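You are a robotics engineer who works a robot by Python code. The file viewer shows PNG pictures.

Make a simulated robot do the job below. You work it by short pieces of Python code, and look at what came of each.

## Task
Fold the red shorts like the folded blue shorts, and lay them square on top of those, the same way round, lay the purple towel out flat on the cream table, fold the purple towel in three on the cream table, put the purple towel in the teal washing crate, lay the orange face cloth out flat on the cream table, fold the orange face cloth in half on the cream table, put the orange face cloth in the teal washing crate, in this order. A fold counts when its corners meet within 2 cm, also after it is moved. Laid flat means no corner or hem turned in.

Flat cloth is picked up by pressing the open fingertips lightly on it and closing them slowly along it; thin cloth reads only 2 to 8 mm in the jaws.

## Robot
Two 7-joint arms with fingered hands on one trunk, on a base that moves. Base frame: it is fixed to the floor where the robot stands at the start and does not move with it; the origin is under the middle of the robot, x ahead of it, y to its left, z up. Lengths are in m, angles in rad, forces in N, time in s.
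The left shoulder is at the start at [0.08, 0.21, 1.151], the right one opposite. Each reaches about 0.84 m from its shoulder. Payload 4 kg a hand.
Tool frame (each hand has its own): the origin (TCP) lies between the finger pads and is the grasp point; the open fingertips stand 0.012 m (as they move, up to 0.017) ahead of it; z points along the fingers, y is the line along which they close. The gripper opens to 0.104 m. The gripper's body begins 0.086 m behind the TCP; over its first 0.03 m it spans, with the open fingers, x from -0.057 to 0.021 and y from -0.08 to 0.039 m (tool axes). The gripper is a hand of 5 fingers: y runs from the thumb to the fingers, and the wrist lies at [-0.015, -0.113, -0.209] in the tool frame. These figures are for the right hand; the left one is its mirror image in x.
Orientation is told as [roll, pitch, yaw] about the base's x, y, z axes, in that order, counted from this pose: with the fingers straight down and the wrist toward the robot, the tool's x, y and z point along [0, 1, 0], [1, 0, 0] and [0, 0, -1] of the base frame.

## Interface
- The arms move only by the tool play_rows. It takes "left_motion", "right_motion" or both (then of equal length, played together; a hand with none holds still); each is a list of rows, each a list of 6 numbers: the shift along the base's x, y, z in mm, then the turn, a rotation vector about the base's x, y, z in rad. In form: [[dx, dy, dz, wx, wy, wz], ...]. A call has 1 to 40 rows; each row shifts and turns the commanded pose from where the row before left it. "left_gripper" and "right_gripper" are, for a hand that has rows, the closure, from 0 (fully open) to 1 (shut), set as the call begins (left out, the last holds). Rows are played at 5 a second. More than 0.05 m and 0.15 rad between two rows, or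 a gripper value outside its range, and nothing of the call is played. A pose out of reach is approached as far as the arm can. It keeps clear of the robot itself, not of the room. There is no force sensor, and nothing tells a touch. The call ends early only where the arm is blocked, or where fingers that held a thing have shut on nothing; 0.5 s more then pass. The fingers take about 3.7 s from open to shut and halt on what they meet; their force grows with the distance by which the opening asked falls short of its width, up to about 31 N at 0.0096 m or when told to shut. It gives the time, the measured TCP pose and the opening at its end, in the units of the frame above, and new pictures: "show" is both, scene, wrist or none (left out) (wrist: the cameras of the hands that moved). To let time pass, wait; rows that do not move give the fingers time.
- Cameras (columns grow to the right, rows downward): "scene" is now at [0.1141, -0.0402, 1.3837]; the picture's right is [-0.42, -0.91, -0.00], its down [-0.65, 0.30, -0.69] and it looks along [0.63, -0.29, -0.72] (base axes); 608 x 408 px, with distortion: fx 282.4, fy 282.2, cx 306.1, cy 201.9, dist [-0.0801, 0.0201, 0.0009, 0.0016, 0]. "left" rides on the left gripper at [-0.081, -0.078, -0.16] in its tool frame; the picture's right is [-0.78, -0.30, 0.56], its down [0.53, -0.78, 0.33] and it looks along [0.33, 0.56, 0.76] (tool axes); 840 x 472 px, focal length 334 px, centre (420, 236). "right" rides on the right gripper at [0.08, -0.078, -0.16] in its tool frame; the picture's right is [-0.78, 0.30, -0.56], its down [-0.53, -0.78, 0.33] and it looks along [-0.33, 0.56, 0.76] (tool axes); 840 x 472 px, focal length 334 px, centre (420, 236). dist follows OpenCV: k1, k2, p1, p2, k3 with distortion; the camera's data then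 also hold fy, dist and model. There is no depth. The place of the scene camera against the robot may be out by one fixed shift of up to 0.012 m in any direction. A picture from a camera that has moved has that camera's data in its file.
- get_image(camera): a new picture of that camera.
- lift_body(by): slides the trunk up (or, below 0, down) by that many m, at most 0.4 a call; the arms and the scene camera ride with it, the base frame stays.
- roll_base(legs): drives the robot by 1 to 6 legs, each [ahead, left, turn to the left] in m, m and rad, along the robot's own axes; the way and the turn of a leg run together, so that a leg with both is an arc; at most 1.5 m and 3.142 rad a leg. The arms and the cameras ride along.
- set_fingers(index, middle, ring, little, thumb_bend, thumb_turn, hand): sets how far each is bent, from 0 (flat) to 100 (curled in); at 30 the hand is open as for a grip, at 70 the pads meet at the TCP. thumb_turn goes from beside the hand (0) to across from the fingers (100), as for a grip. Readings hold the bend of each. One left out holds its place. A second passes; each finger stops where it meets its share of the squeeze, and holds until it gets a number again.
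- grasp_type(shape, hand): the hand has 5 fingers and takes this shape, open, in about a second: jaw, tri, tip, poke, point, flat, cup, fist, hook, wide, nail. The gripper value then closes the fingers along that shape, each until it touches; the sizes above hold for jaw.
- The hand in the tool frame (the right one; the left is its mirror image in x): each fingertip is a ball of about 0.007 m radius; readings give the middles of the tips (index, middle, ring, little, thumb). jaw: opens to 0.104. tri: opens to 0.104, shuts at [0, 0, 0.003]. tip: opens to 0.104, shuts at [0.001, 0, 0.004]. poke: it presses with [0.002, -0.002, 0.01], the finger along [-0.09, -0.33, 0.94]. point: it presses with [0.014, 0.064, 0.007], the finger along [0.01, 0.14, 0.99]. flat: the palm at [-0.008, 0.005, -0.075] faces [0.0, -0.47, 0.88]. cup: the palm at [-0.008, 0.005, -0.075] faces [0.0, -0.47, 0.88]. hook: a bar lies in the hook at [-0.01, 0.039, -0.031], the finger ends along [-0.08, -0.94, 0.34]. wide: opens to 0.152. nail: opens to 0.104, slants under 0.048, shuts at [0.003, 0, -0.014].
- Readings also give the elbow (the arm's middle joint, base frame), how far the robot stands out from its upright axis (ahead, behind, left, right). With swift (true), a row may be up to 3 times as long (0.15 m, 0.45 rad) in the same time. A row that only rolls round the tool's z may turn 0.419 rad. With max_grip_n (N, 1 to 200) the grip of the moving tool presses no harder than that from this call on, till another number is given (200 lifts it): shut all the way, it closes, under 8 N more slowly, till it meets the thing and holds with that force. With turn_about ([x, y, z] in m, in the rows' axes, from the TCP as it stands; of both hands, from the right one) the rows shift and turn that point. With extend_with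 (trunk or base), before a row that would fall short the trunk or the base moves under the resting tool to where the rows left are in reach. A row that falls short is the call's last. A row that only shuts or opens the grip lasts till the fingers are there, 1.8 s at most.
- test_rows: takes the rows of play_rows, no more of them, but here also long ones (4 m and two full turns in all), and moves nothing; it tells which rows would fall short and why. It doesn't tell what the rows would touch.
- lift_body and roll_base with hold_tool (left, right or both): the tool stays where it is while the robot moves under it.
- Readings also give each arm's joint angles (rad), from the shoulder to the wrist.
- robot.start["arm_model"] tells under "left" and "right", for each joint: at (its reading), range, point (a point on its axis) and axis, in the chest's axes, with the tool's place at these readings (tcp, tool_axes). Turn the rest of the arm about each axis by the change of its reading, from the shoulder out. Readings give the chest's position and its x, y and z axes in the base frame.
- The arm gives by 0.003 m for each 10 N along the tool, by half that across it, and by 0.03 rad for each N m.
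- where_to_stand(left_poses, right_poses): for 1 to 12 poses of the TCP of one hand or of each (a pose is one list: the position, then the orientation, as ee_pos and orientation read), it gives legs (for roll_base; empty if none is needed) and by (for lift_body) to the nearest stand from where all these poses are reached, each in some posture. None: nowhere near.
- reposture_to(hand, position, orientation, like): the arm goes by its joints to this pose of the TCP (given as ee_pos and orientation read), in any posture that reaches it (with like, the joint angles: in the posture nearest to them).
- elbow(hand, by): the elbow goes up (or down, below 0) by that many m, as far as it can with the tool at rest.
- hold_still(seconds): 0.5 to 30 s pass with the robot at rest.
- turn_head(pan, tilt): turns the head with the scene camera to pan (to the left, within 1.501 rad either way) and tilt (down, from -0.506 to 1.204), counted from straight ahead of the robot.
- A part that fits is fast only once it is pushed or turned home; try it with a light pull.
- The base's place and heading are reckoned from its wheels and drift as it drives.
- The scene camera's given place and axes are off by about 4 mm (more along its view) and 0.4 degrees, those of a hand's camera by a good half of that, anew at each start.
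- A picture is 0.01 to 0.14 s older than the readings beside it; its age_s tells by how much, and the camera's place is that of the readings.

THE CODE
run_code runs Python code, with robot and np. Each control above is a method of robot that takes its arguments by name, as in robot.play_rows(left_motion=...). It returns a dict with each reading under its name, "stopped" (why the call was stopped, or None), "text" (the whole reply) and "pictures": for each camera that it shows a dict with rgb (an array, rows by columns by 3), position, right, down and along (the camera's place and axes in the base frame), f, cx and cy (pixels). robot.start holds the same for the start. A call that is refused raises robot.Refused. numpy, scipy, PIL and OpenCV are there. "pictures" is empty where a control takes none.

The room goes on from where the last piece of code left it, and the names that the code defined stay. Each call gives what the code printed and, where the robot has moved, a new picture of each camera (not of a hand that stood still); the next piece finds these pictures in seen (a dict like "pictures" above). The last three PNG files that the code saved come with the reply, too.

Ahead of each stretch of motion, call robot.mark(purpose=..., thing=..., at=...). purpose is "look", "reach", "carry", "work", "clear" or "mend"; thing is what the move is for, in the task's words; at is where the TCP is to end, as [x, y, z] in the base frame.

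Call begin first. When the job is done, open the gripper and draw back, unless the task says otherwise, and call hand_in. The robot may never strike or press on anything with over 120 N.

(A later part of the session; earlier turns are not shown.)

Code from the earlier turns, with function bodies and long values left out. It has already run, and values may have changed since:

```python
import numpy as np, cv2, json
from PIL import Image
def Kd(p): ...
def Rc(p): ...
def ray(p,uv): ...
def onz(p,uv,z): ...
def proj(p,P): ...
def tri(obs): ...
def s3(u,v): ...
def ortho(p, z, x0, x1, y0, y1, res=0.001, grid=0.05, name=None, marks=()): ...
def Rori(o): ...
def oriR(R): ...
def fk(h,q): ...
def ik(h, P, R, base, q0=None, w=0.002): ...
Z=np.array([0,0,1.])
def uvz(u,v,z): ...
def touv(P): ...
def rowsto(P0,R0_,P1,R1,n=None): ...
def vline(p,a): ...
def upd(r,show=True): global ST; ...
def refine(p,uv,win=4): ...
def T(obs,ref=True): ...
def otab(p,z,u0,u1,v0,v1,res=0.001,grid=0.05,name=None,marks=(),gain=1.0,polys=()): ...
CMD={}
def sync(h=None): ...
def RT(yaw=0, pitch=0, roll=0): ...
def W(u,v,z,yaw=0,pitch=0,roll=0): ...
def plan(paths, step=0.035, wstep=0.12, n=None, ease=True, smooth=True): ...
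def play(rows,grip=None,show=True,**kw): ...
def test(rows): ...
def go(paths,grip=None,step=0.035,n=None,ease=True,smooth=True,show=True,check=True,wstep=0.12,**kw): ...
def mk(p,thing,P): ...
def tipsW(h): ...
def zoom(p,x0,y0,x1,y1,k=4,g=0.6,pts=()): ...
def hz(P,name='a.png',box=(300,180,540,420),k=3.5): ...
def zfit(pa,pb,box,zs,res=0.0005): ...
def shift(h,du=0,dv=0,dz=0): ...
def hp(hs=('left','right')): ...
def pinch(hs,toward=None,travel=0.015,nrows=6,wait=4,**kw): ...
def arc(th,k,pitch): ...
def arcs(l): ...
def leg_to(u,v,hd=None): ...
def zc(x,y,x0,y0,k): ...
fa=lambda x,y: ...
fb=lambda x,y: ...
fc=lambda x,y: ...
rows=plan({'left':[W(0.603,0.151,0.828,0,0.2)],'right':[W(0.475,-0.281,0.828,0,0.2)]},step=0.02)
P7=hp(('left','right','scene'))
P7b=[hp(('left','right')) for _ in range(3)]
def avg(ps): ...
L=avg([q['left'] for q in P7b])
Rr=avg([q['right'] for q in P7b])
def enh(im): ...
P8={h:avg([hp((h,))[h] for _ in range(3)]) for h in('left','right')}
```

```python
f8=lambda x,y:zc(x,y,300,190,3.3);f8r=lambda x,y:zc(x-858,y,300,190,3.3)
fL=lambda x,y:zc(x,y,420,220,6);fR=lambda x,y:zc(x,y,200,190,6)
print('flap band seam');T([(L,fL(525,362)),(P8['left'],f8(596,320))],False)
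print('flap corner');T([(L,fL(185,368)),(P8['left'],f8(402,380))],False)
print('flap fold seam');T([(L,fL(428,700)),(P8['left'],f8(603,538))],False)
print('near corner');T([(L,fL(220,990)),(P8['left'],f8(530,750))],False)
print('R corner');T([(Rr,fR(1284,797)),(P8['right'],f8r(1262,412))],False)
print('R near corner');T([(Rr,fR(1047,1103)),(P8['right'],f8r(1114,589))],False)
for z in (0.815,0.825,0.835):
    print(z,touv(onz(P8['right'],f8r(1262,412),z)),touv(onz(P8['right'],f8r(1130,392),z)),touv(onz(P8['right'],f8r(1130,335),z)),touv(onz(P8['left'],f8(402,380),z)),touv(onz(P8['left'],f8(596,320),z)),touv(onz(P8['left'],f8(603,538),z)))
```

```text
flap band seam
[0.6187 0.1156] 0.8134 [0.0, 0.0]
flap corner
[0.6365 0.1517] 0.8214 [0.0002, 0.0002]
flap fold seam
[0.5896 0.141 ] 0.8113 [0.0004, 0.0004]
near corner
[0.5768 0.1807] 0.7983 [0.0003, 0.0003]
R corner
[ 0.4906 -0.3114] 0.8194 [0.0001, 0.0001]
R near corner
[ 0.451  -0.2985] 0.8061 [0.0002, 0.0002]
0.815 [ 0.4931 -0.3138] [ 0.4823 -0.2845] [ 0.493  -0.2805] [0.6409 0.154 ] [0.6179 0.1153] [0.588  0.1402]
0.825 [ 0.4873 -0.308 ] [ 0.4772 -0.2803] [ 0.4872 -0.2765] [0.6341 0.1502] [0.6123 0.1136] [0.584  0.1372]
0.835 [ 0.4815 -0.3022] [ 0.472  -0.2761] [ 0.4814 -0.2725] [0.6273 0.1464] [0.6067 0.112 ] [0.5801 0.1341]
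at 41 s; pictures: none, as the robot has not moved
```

```python
r=go({'left':[W(0.602,0.140,0.84,-0.35,0.03),W(0.5995,0.141,0.834,-0.35,0.03)],'right':[W(0.482,-0.289,0.84,0,0.05),W(0.482,-0.289,0.834,0,0.03)]},grip={'left':0.375,'right':0.68},n=6,show=False)
r=go({'left':[W(0.5995,0.141,0.8215,-0.35,0.03)],'right':[W(0.482,-0.289,0.8205,0,0.03)]},n=3)
P9=hp();hz(P9,box=(300,190,560,420),k=3.3)
```

```text
t 43.8 stopped None base [0.0473, -0.0679, -0.107] chest z 1.1513
  left uv [0.5992 0.1411] z 0.8212 ori [0.01, -0.031, -0.452] gap 0.0651 elbow [0.278, -0.029, 0.933] q [-0.7, 0.777, 1.262, 1.651, -0.192, -1.471, -0.998]
  right uv [ 0.4821 -0.289 ] z 0.8197 ori [0.0, -0.031, -0.105] gap 0.0339 elbow [0.098, -0.529, 0.976] q [1.408, 0.93, -1.841, 2.112, 0.417, -1.203, 0.806]
  err left [-0.3  0.1 -0.3] [-0.001 -0.002  0.003] bend [45.0, 45.0, 45.0, 45.0, 45.0, 100.0] tips [[-0.0062, 0.0406, 0.0036], [0.0111, 0.0405, 0.0034], [0.0283, 0.0406, -0.0006], [0.0431, 0.0424, -0.0117], [-0.0003, -0.0401, 0.0026]]
  err right [ 0.1  0.  -0.8] [-0.    -0.001  0.   ] bend [57.0, 57.0, 57.0, 58.0, 57.0, 100.0] tips [[0.0055, 0.0239, 0.0041], [-0.0116, 0.0243, 0.0043], [-0.028, 0.0237, -0.0004], [-0.0419, 0.0259, -0.0137], [-0.0002, -0.0246, 0.0034]]
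at 44 s; pictures: scene, right, left, a.png
```

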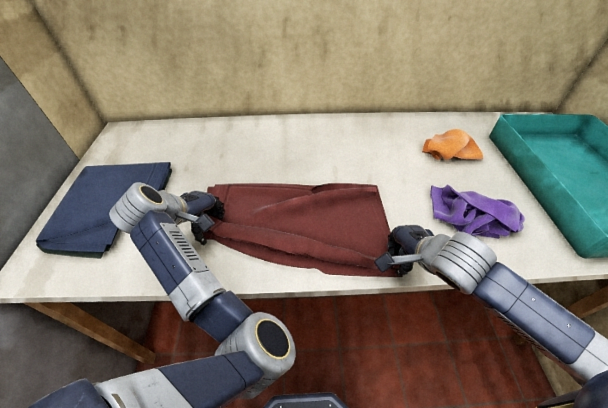

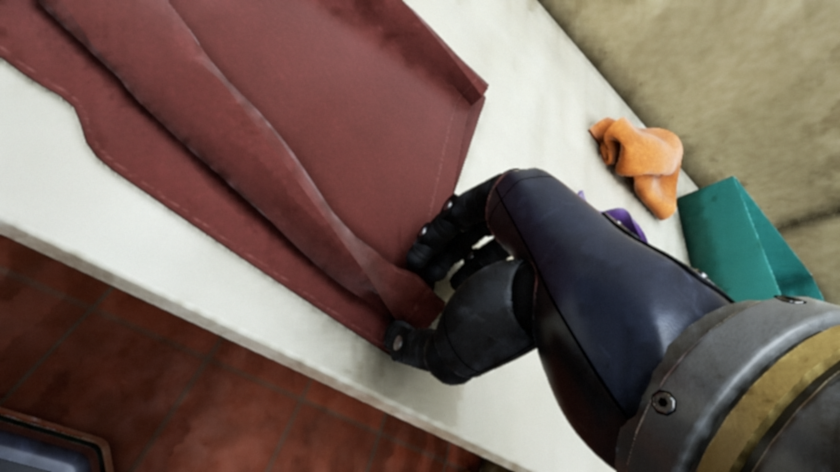

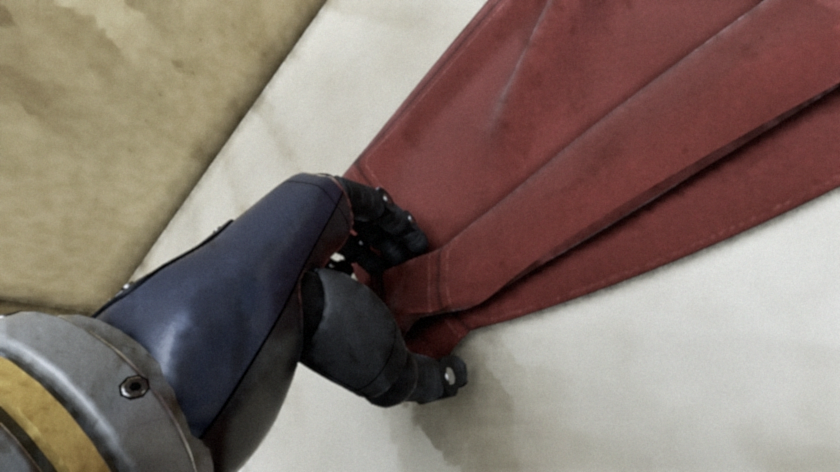

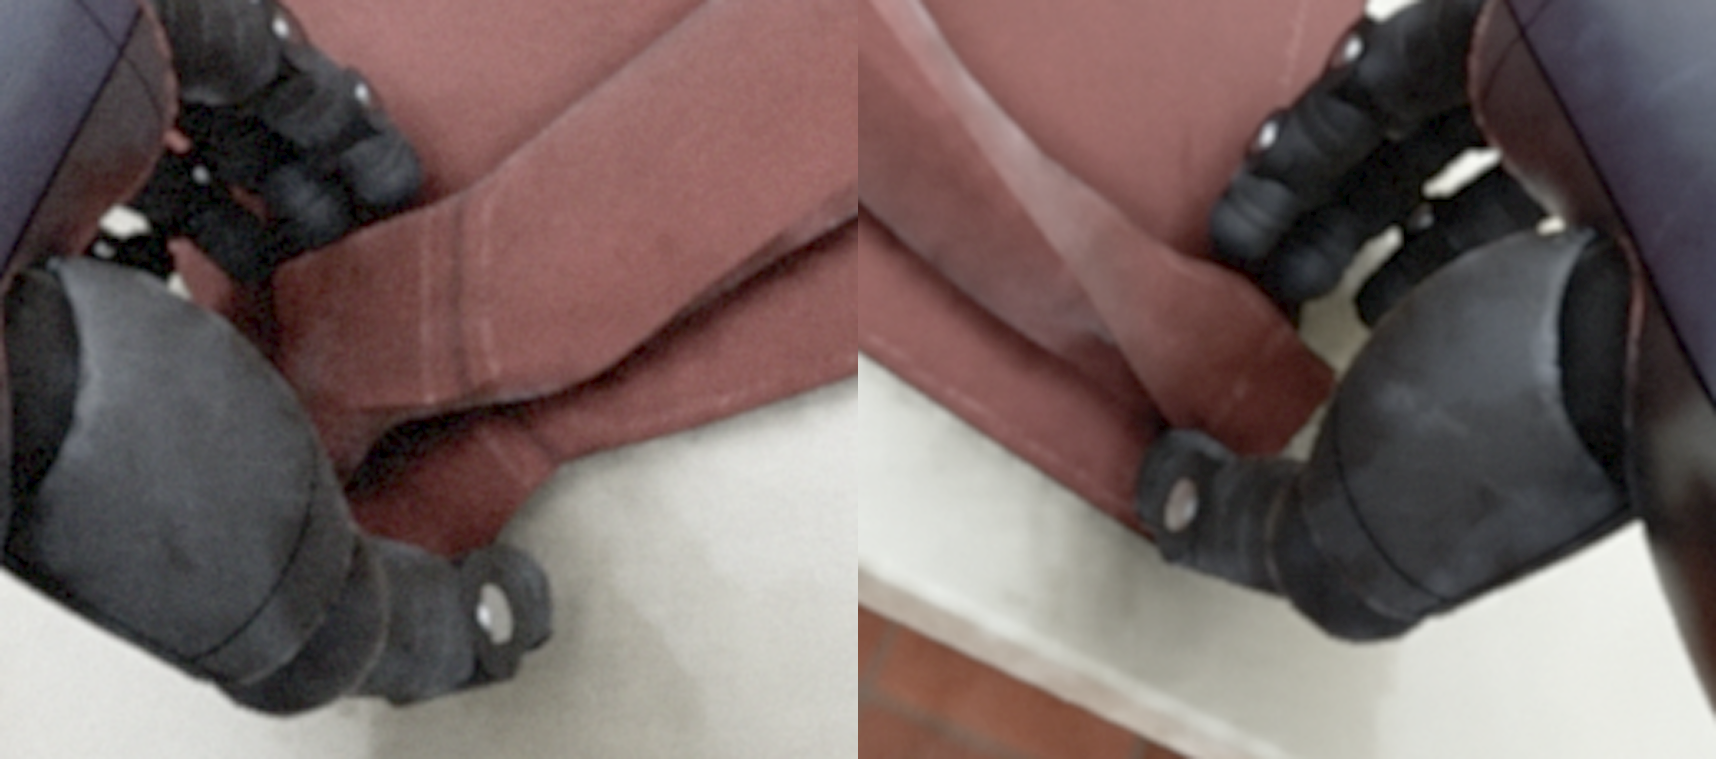

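```python
def ydir(h):
    y=CMD[h][1][:,1].copy();y[2]=0;return y/np.linalg.norm(y)
yl,yr=ydir('left'),ydir('right')
rows={'left':[list(np.r_[-yl*2.8,0,0,0])]*8+[list(np.r_[-yl*2.6-Z*0.7,0,0,0])]*4+[[0]*6]*3,
      'right':[list(np.r_[-yr*3.2,0,0,0])]*6+[[0]*6]*9}
r=play(rows,{'left':1,'right':1})
P10=hp();hz(P10,box=(300,190,560,420),k=3.3)
```

```text
t 47.3 stopped None base [0.0473, -0.0679, -0.107] chest z 1.1516
  left uv [0.5693 0.1521] z 0.8187 ori [0.01, -0.031, -0.452] gap 0.0 elbow [0.261, -0.023, 0.92] q [-0.744, 0.707, 1.314, 1.758, -0.129, -1.525, -1.019]
  right uv [ 0.4631 -0.2894] z 0.8197 ori [0.0, -0.031, -0.105] gap 0.0 elbow [0.081, -0.53, 0.981] q [1.48, 0.942, -1.911, 2.171, 0.389, -1.194, 0.826]
  err left [ 0.6 -0.2  0. ] [-0.001 -0.002  0.003] bend [68.0, 70.0, 72.0, 72.0, 70.0, 100.0] tips [[-0.0058, 0.005, 0.0051], [0.0089, 0.0055, 0.0042], [0.0281, -0.0003, 0.001], [0.0441, 0.0014, -0.0134], [-0.0003, -0.0091, 0.003]]
  err right [ 0.2 -0.4 -0.8] [-0.    -0.001  0.   ] bend [67.0, 70.0, 72.0, 72.0, 70.0, 100.0] tips [[0.0069, 0.0061, 0.0052], [-0.0122, 0.004, 0.0058], [-0.0278, 0.0, 0.0002], [-0.0431, 0.0026, -0.0118], [0.0006, -0.0072, 0.004]]
at 47 s; pictures: scene, right, left, a.png
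```

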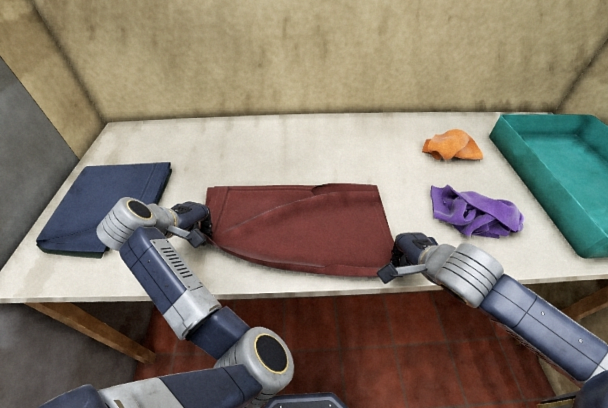

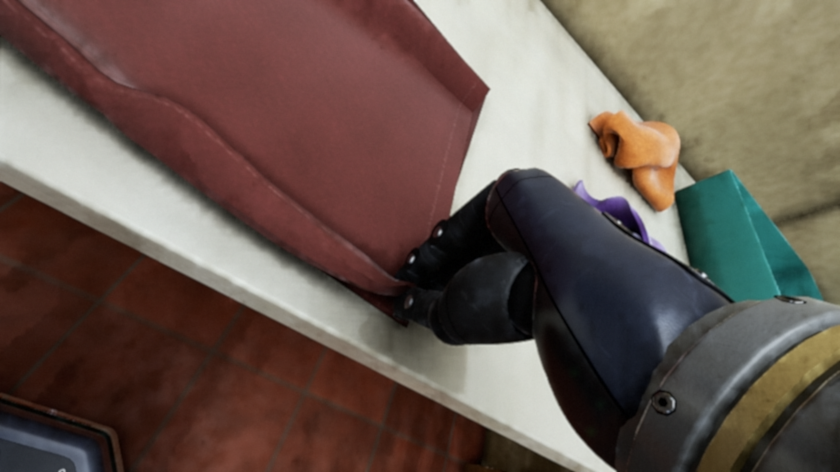

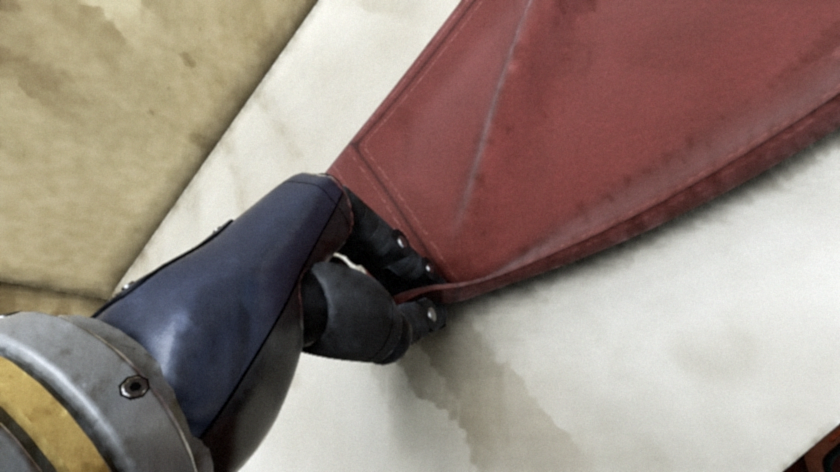

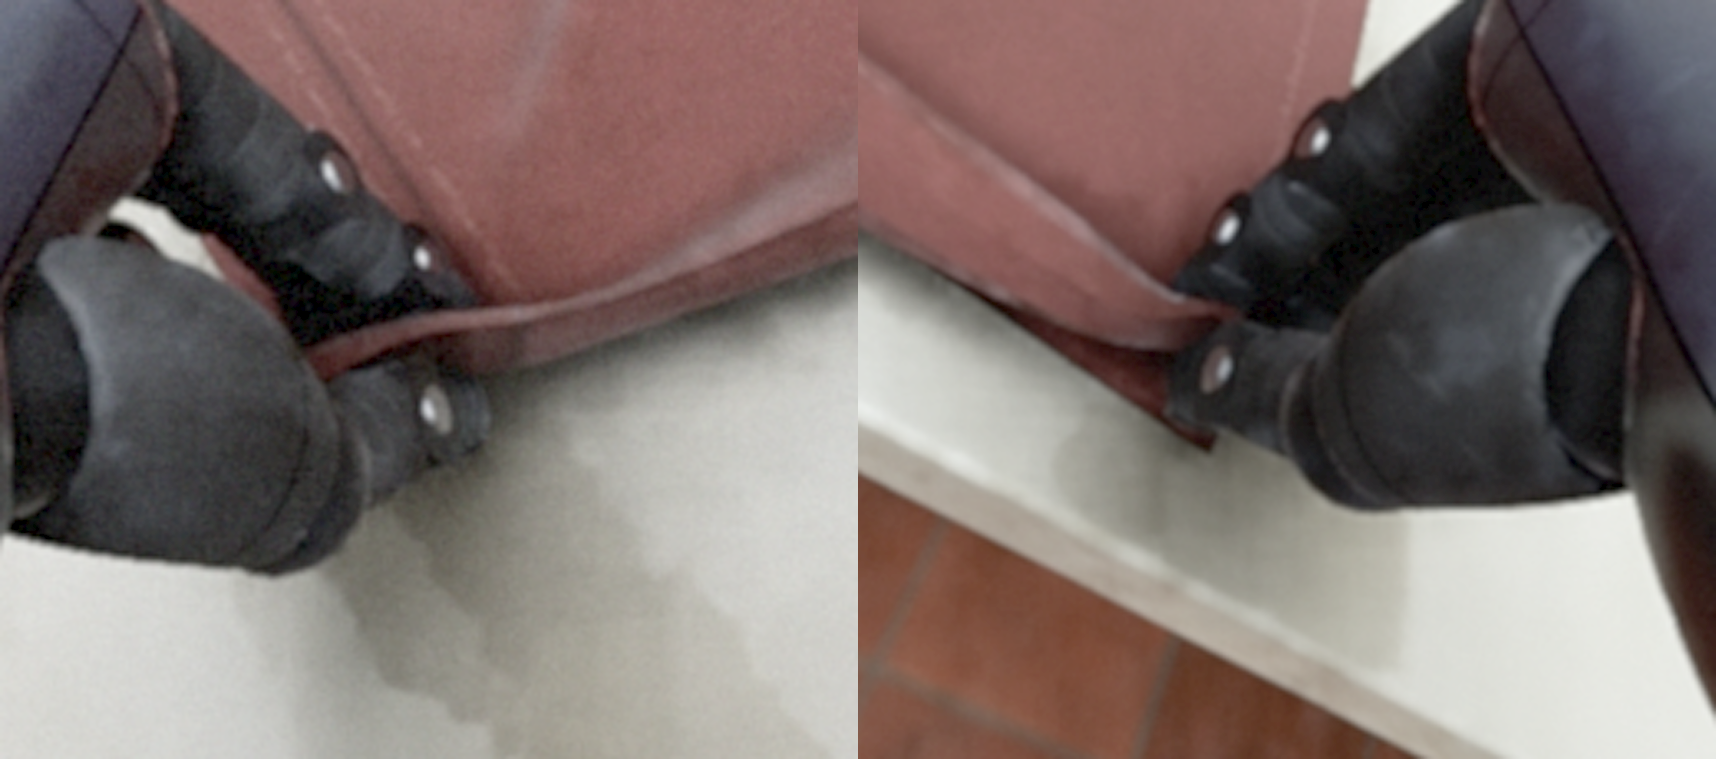

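```python
P10['scene']=robot.get_image(camera='scene')['pictures']['scene']
A=otab(P10['scene'],0.81,0.38,0.85,-0.45,0.3,res=0.0006,gain=1.4,name='a.png')
Image.fromarray(np.hstack([otab(P10['left'],0.81,0.42,0.82,-0.1,0.25,res=0.0005,gain=1.5),otab(P10['right'],0.81,0.42,0.82,-0.35,0.0,res=0.0005,gain=1.5)])).save('b.png')
```

```text
at 47 s; pictures: a.png, b.png
```

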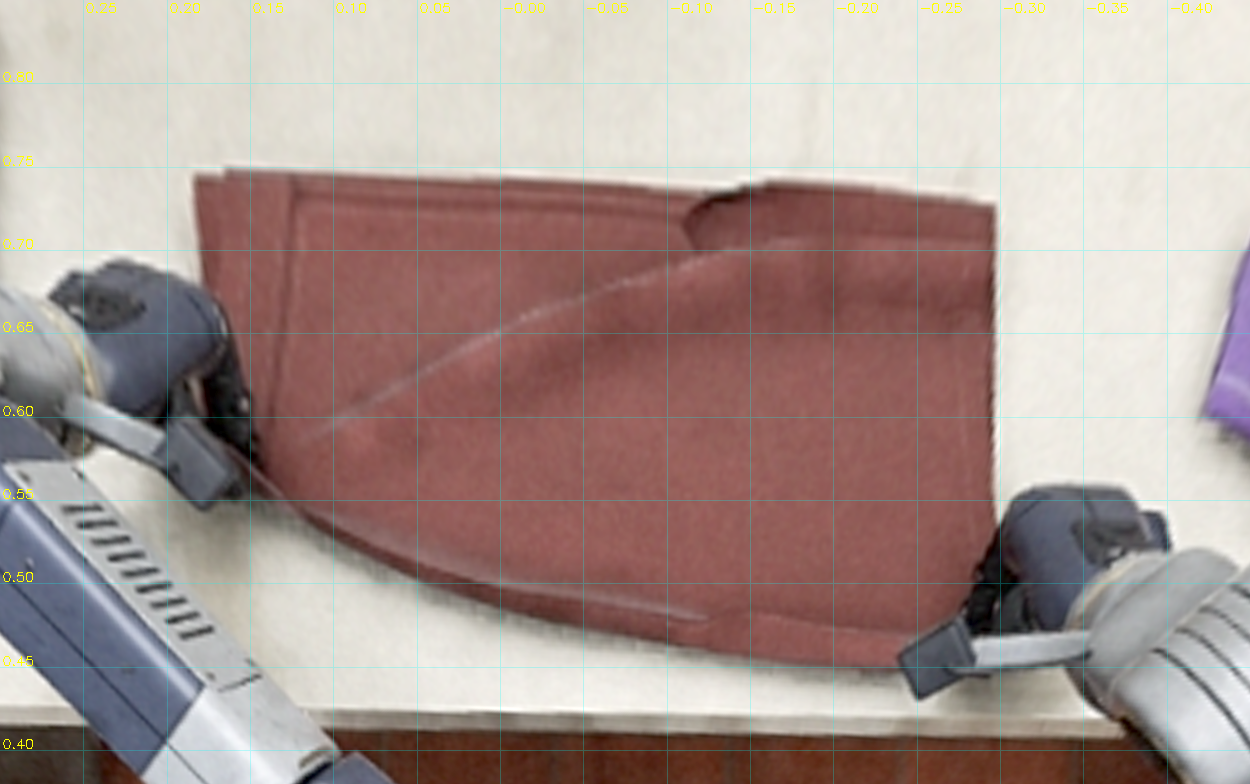

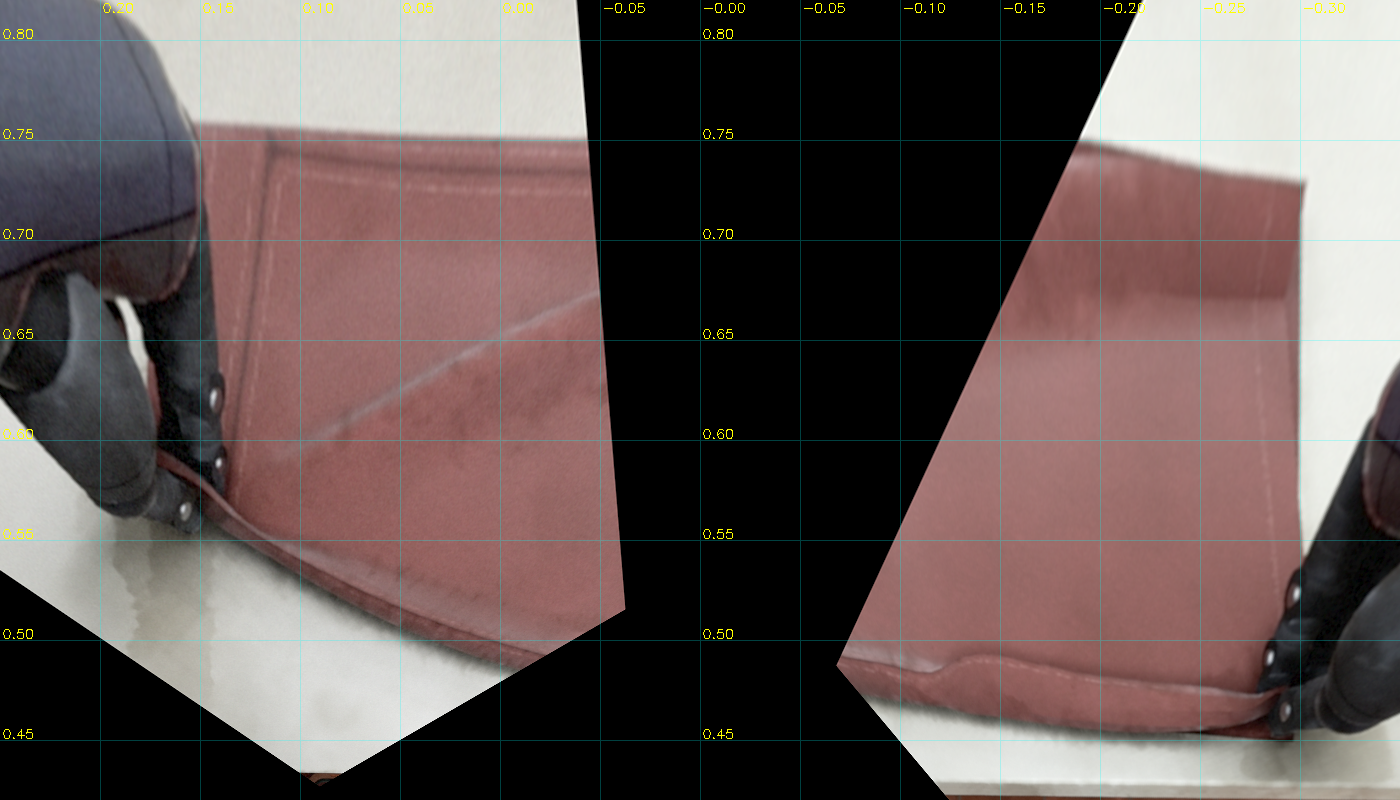

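```python
mk('mend','red shorts',uvz(0.78,-0.288,1.105))
r=go({'left':[W(0.573,0.152,0.835,-0.25,0.25),W(0.62,0.152,0.865,-0.1,0.5),W(0.70,0.152,0.925,0,0.6),W(0.778,0.152,0.987,0,0.6)],
      'right':[W(0.467,-0.289,0.84,0,0.25),W(0.54,-0.288,0.895,0,0.5),W(0.66,-0.288,1.005,0,0.6),W(0.778,-0.288,1.104,0,0.6)]},step=0.035)
```

```text
t 51.2 stopped None base [0.0473, -0.0678, -0.107] chest z 1.1502
  left uv [0.7786 0.152 ] z 0.9869 ori [-0.004, -0.6, -0.105] gap 0.0 elbow [0.34, -0.059, 1.019] q [-0.613, 1.14, 1.232, 1.408, -0.192, -0.855, -0.911]
  right uv [ 0.7789 -0.2876] z 1.1033 ori [-0.005, -0.595, -0.099] gap 0.0 elbow [0.294, -0.514, 1.109] q [0.71, 1.457, -1.19, 1.388, 0.611, -0.906, 0.756]
  err left [ 0.6 -0.  -0.1] [-0.003  0.    -0.002] bend [68.0, 71.0, 72.0, 72.0, 70.0, 100.0] tips [[-0.0058, 0.005, 0.0051], [0.0123, 0.0021, 0.0044], [0.0281, -0.0003, 0.001], [0.0429, 0.0009, -0.013], [-0.0003, -0.0091, 0.003]]
  err right [ 1.   0.3 -0.7] [-0.004  0.005  0.003] bend [66.0, 70.0, 72.0, 72.0, 70.0, 100.0] tips [[0.0072, 0.008, 0.0052], [-0.0122, 0.004, 0.0058], [-0.0278, 0.0, 0.0002], [-0.0431, 0.0026, -0.0118], [0.0012, -0.0062, 0.0043]]
at 51 s; pictures: scene, right, left
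```

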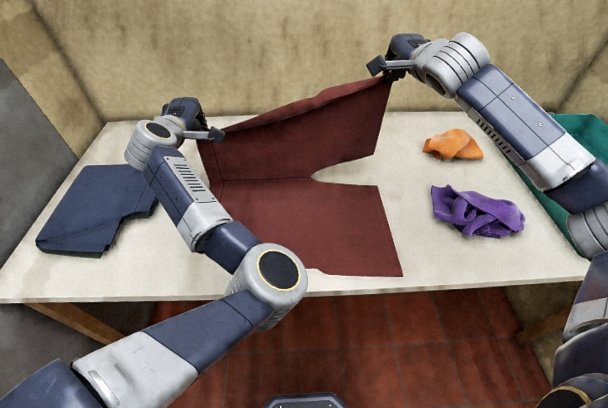

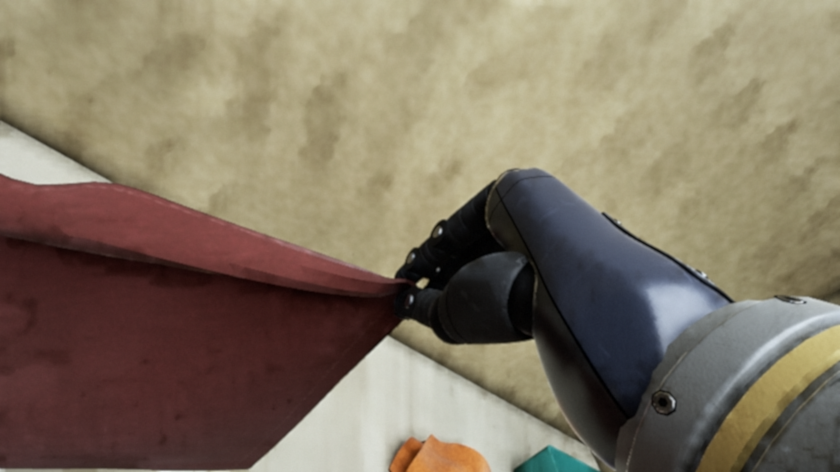

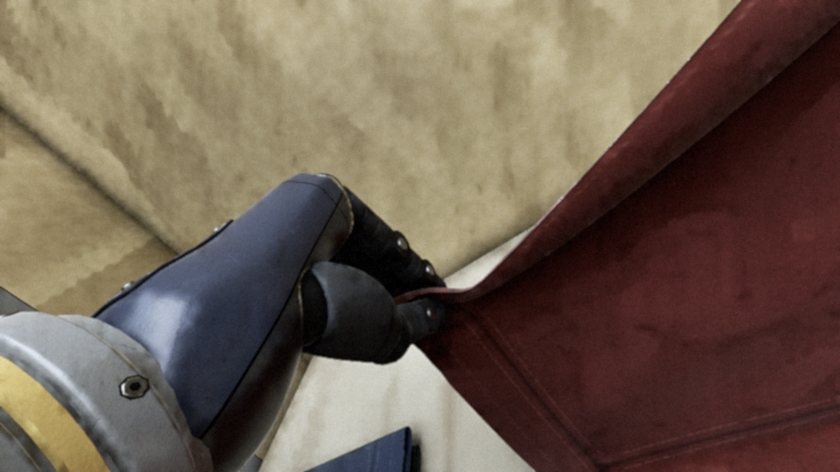

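```python
P11=dict(seen)
T([(P11['right'],(247,468)),(P11['scene'],(374,153))],False)
print(touv(onz(P11['left'],(597,463),0.806)),touv(onz(P11['scene'],(310,177),0.806)))
uf=0.772;rL,rR=0.183,0.30
def gz(r,u): return 0.807+r-(uf-u)+0.004
mk('work','red shorts',uvz(0.472,-0.288,0.826))
r=go({'left':[W(0.76,0.152,gz(rL,0.76)-0.004,0,0.6),W(0.70,0.152,gz(rL,0.70),0,0.6),W(0.63,0.152,gz(rL,0.63),0,0.6),W(0.612,0.152,0.842,0,0.58),W(0.61,0.152,0.84,0,0.55)],
      'right':[W(0.76,-0.288,gz(rR,0.76)-0.004,0,0.6),W(0.70,-0.288,gz(rR,0.70),0,0.6),W(0.63,-0.288,gz(rR,0.63),0,0.6),W(0.57,-0.288,gz(rR,0.57),0,0.58),W(0.50,-0.288,0.845,0,0.55)]},step=0.022)
P12=hp(('left','right','scene'))
otab(P12['scene'],0.81,0.38,0.85,-0.45,0.3,res=0.0006,gain=1.4,name='a.png')
Image.fromarray(np.hstack([otab(P12['left'],0.806,0.42,0.82,-0.1,0.25,res=0.0005,gain=1.5),otab(P12['right'],0.806,0.42,0.82,-0.35,0.0,res=0.0005,gain=1.5)])).save('b.png')
```

```text
[ 0.7977 -0.2957] 0.8669 [0.0004, 0.0004]
[0.7705 0.1381] [ 0.7719 -0.1109]
t 55.7 stopped None base [0.0473, -0.0678, -0.107] chest z 1.1512
  left uv [0.6108 0.1519] z 0.8398 ori [0.003, -0.555, -0.106] gap 0.0 elbow [0.168, -0.034, 0.902] q [-1.234, 0.579, 1.752, 1.845, 0.304, -0.798, -0.96]
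  right uv [ 0.4998 -0.2876] z 0.8444 ori [0.003, -0.553, -0.108] gap 0.0 elbow [0.015, -0.507, 0.97] q [1.782, 0.878, -2.311, 2.161, -0.49, -0.735, 1.26]
  err left [ 0.8 -0.2 -0.2] [ 0.002 -0.005  0.001] bend [68.0, 71.0, 72.0, 72.0, 70.0, 100.0] tips [[-0.0053, 0.0037, 0.0046], [0.0123, 0.0021, 0.0044], [0.0281, -0.0003, 0.001], [0.0429, 0.0009, -0.013], [-0.0003, -0.0091, 0.003]]
  err right [-0.2  0.4 -0.6] [ 0.002 -0.003 -0.001] bend [66.0, 70.0, 72.0, 72.0, 70.0, 100.0] tips [[0.0072, 0.008, 0.0052], [-0.0122, 0.004, 0.0058], [-0.0278, 0.0, 0.0002], [-0.0431, 0.0026, -0.0118], [0.0012, -0.0062, 0.0043]]
at 56 s; pictures: scene, right, left, a.png, b.png
```

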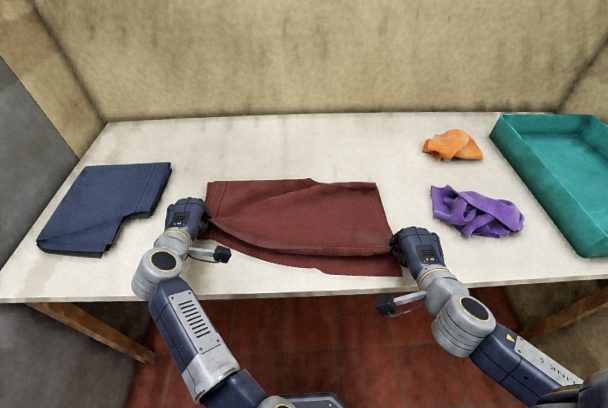

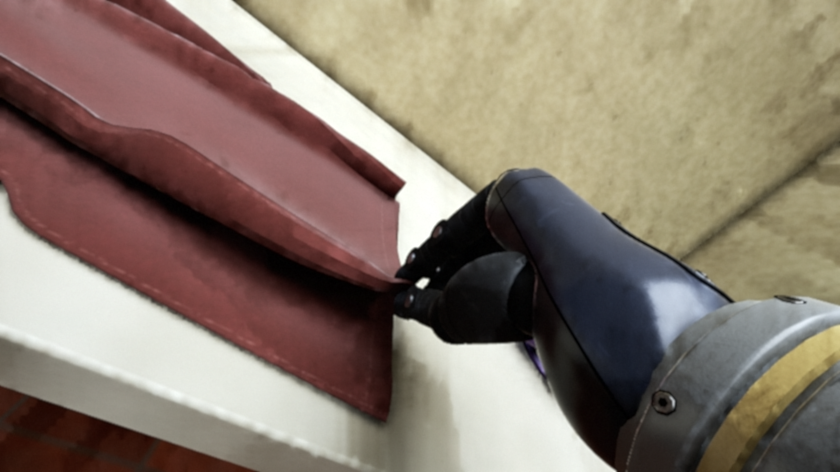

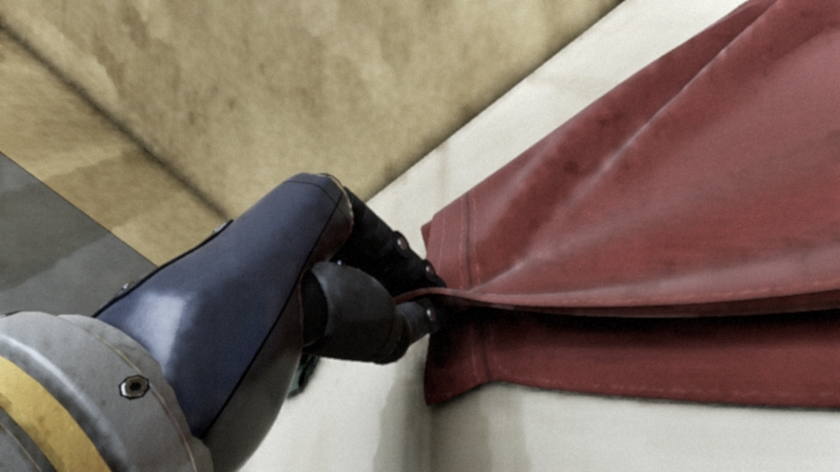

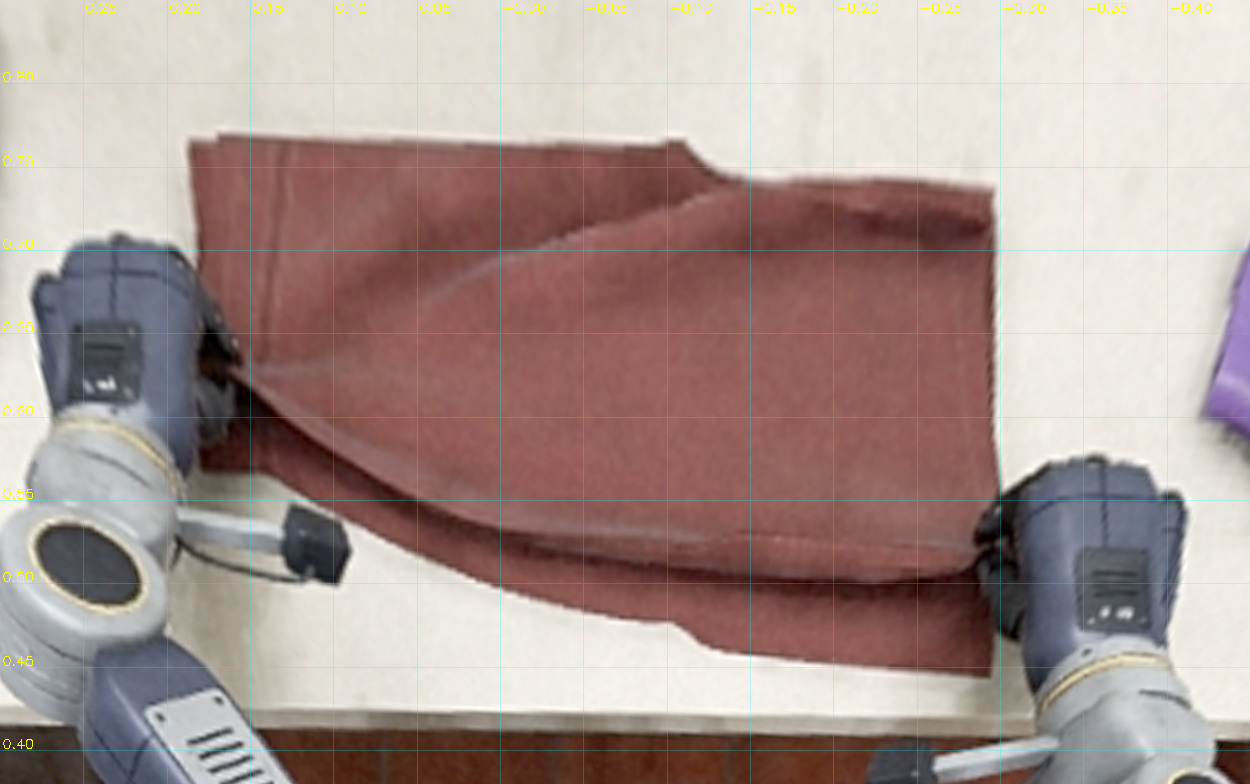

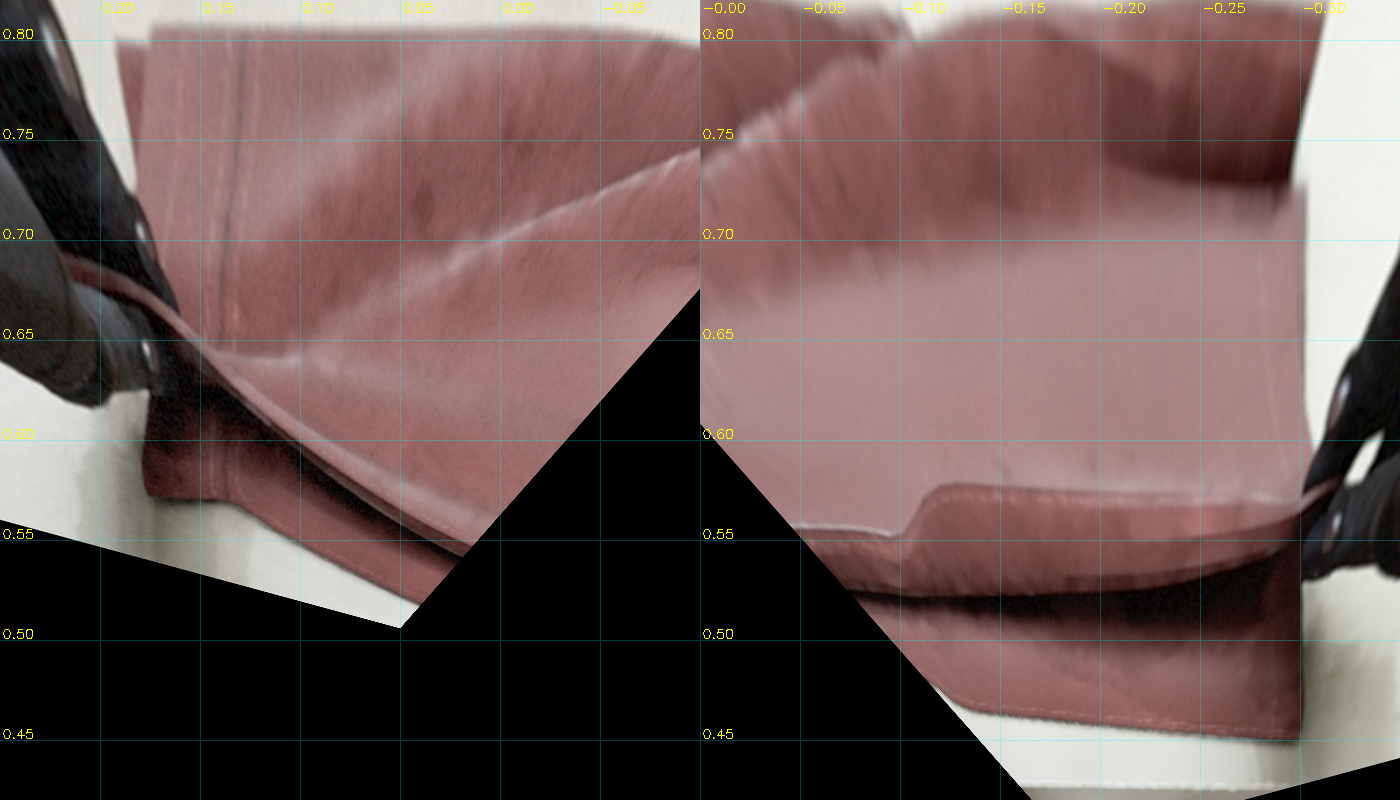

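```python
r=go({'left':[W(0.598,0.152,0.83,0,0.55),W(0.591,0.152,0.824,0,0.55)],'right':[W(0.478,-0.288,0.83,0,0.55),W(0.467,-0.288,0.824,0,0.55)]},step=0.012)
P13=hp(('left','right','scene'))
otab(P13['scene'],0.81,0.38,0.85,-0.45,0.3,res=0.0006,gain=1.4,name='a.png')
hz(P13,'b.png',box=(280,150,560,420),k=3)
```

```text
t 57.2 stopped None base [0.0473, -0.0679, -0.107] chest z 1.1506
  left uv [0.5916 0.1519] z 0.8237 ori [0.0, -0.548, -0.105] gap 0.0 elbow [0.147, -0.029, 0.898] q [-1.365, 0.546, 1.887, 1.868, 0.374, -0.771, -0.984]
  right uv [ 0.4673 -0.288 ] z 0.8231 ori [0.002, -0.552, -0.108] gap 0.0 elbow [0.002, -0.52, 0.996] q [1.826, 0.974, -2.503, 2.168, -0.745, -0.756, 1.524]
  err left [ 0.6 -0.1 -0.3] [0.    0.002 0.   ] bend [68.0, 71.0, 72.0, 72.0, 70.0, 100.0] tips [[-0.0053, 0.0037, 0.0046], [0.0123, 0.0021, 0.0044], [0.0281, -0.0003, 0.001], [0.0429, 0.0009, -0.013], [-0.0003, -0.0091, 0.003]]
  err right [ 0.3 -0.  -0.9] [ 0.001 -0.002 -0.002] bend [66.0, 70.0, 72.0, 72.0, 70.0, 100.0] tips [[0.0072, 0.008, 0.0052], [-0.0122, 0.004, 0.0058], [-0.0278, 0.0, 0.0002], [-0.0431, 0.0026, -0.0118], [0.0012, -0.0062, 0.0043]]
at 57 s; pictures: scene, right, left, a.png, b.png
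```

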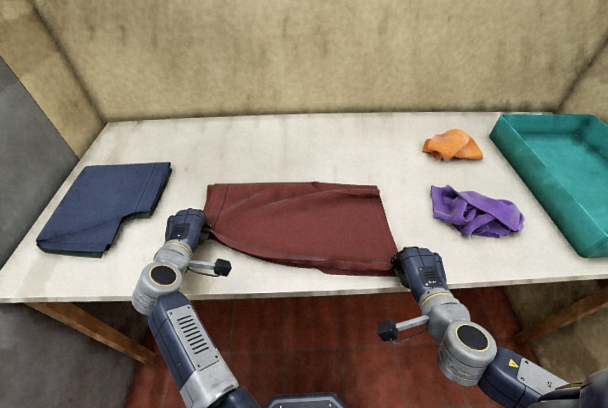

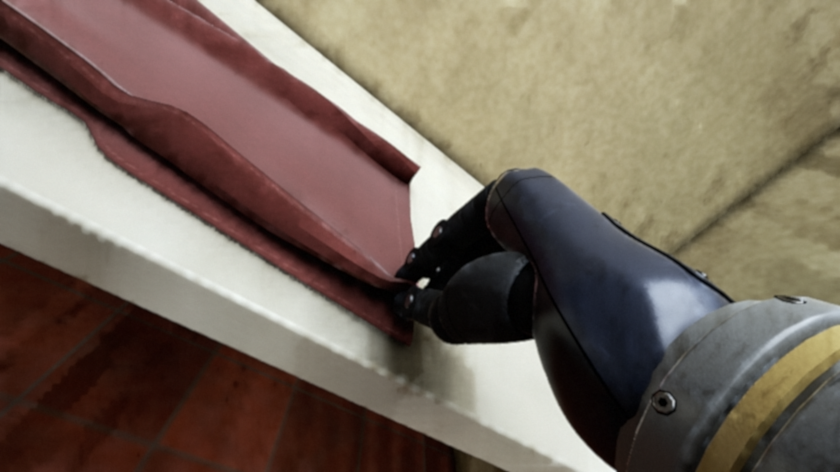

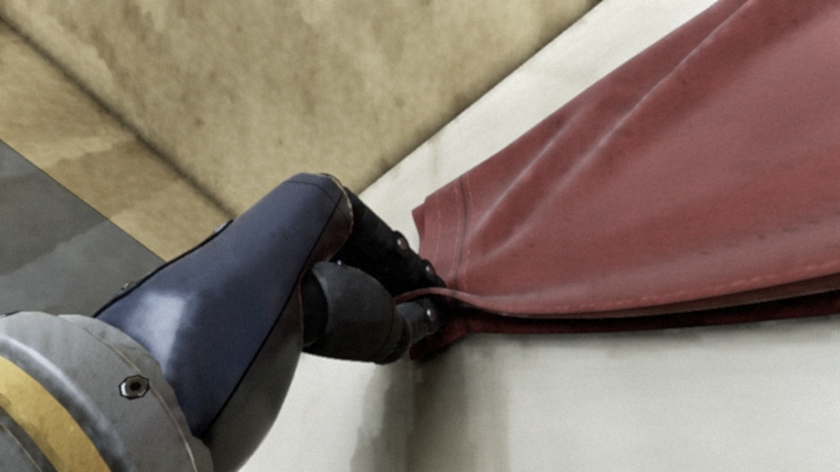

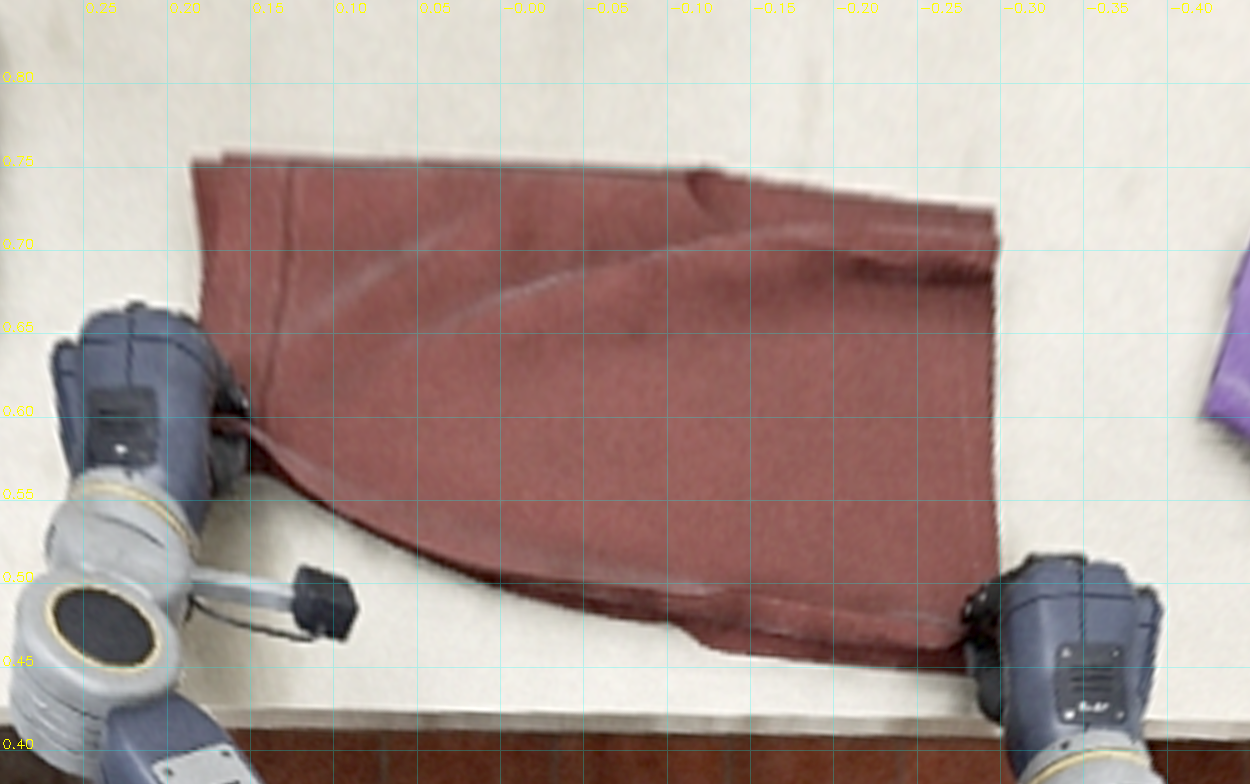

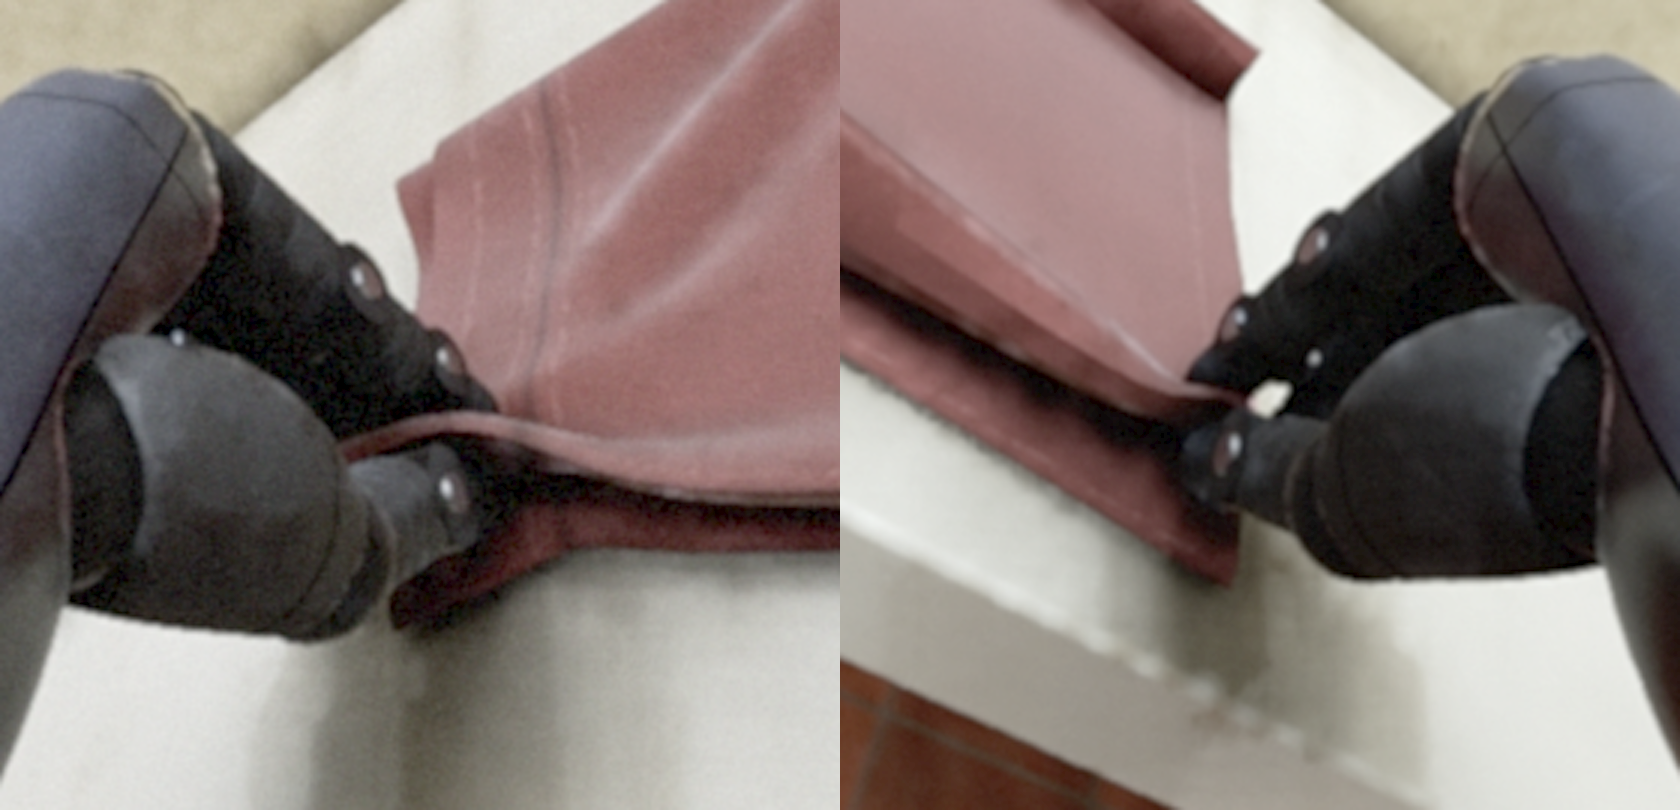

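```python
mk('clear','red shorts',uvz(0.46,-0.30,0.89))
r=play({h:[[0,0,1.5,0,0,0]]*2+[[0]*6]*2 for h in('left','right')},{'left':0.75,'right':0.75},show=False)
r=go({'left':[W(0.575,0.152,0.824,0,0.3),W(0.56,0.152,0.826,0,0.15),W(0.555,0.16,0.875,0,0.15)],'right':[W(0.452,-0.288,0.824,0,0.3),W(0.438,-0.288,0.826,0,0.15),W(0.45,-0.31,0.875,0,0.15)]},step=0.018)
P14=hp(('left','right','scene'))
otab(P14['scene'],0.81,0.38,0.85,-0.45,0.3,res=0.0006,gain=1.4,name='a.png')
Image.fromarray(np.hstack([otab(P14['left'],0.808,0.42,0.82,-0.1,0.25,res=0.0005,gain=1.5),otab(P14['right'],0.808,0.42,0.82,-0.35,0.0,res=0.0005,gain=1.5)])).save('b.png')
```

```text
t 60.6 stopped None base [0.0473, -0.0678, -0.107] chest z 1.1508
  left uv [0.5548 0.1606] z 0.8752 ori [0.002, -0.152, -0.103] gap 0.0269 elbow [0.237, -0.071, 0.948] q [-0.969, 0.836, 1.47, 2.009, -0.316, -1.382, -0.817]
  right uv [ 0.4502 -0.3102] z 0.8743 ori [0.002, -0.148, -0.105] gap 0.0266 elbow [0.089, -0.584, 1.137] q [1.454, 1.496, -2.023, 2.334, 0.396, -0.942, 1.311]
  err left [-0.1  0.6  0.2] [ 0.002 -0.002  0.002] bend [60.0, 60.0, 59.0, 60.0, 60.0, 100.0] tips [[-0.0059, 0.0198, 0.0037], [0.0111, 0.0192, 0.0038], [0.0275, 0.0213, 0.0006], [0.0425, 0.0229, -0.0138], [-0.0001, -0.0209, 0.0025]]
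  err right [ 0.2 -0.2 -0.7] [0.002 0.002 0.   ] bend [60.0, 60.0, 60.0, 60.0, 60.0, 100.0] tips [[0.0069, 0.0204, 0.004], [-0.0104, 0.0212, 0.004], [-0.0276, 0.0195, -0.0005], [-0.0436, 0.0232, -0.0119], [-0.0002, -0.0211, 0.0032]]
at 61 s; pictures: scene, right, left, a.png, b.png
```

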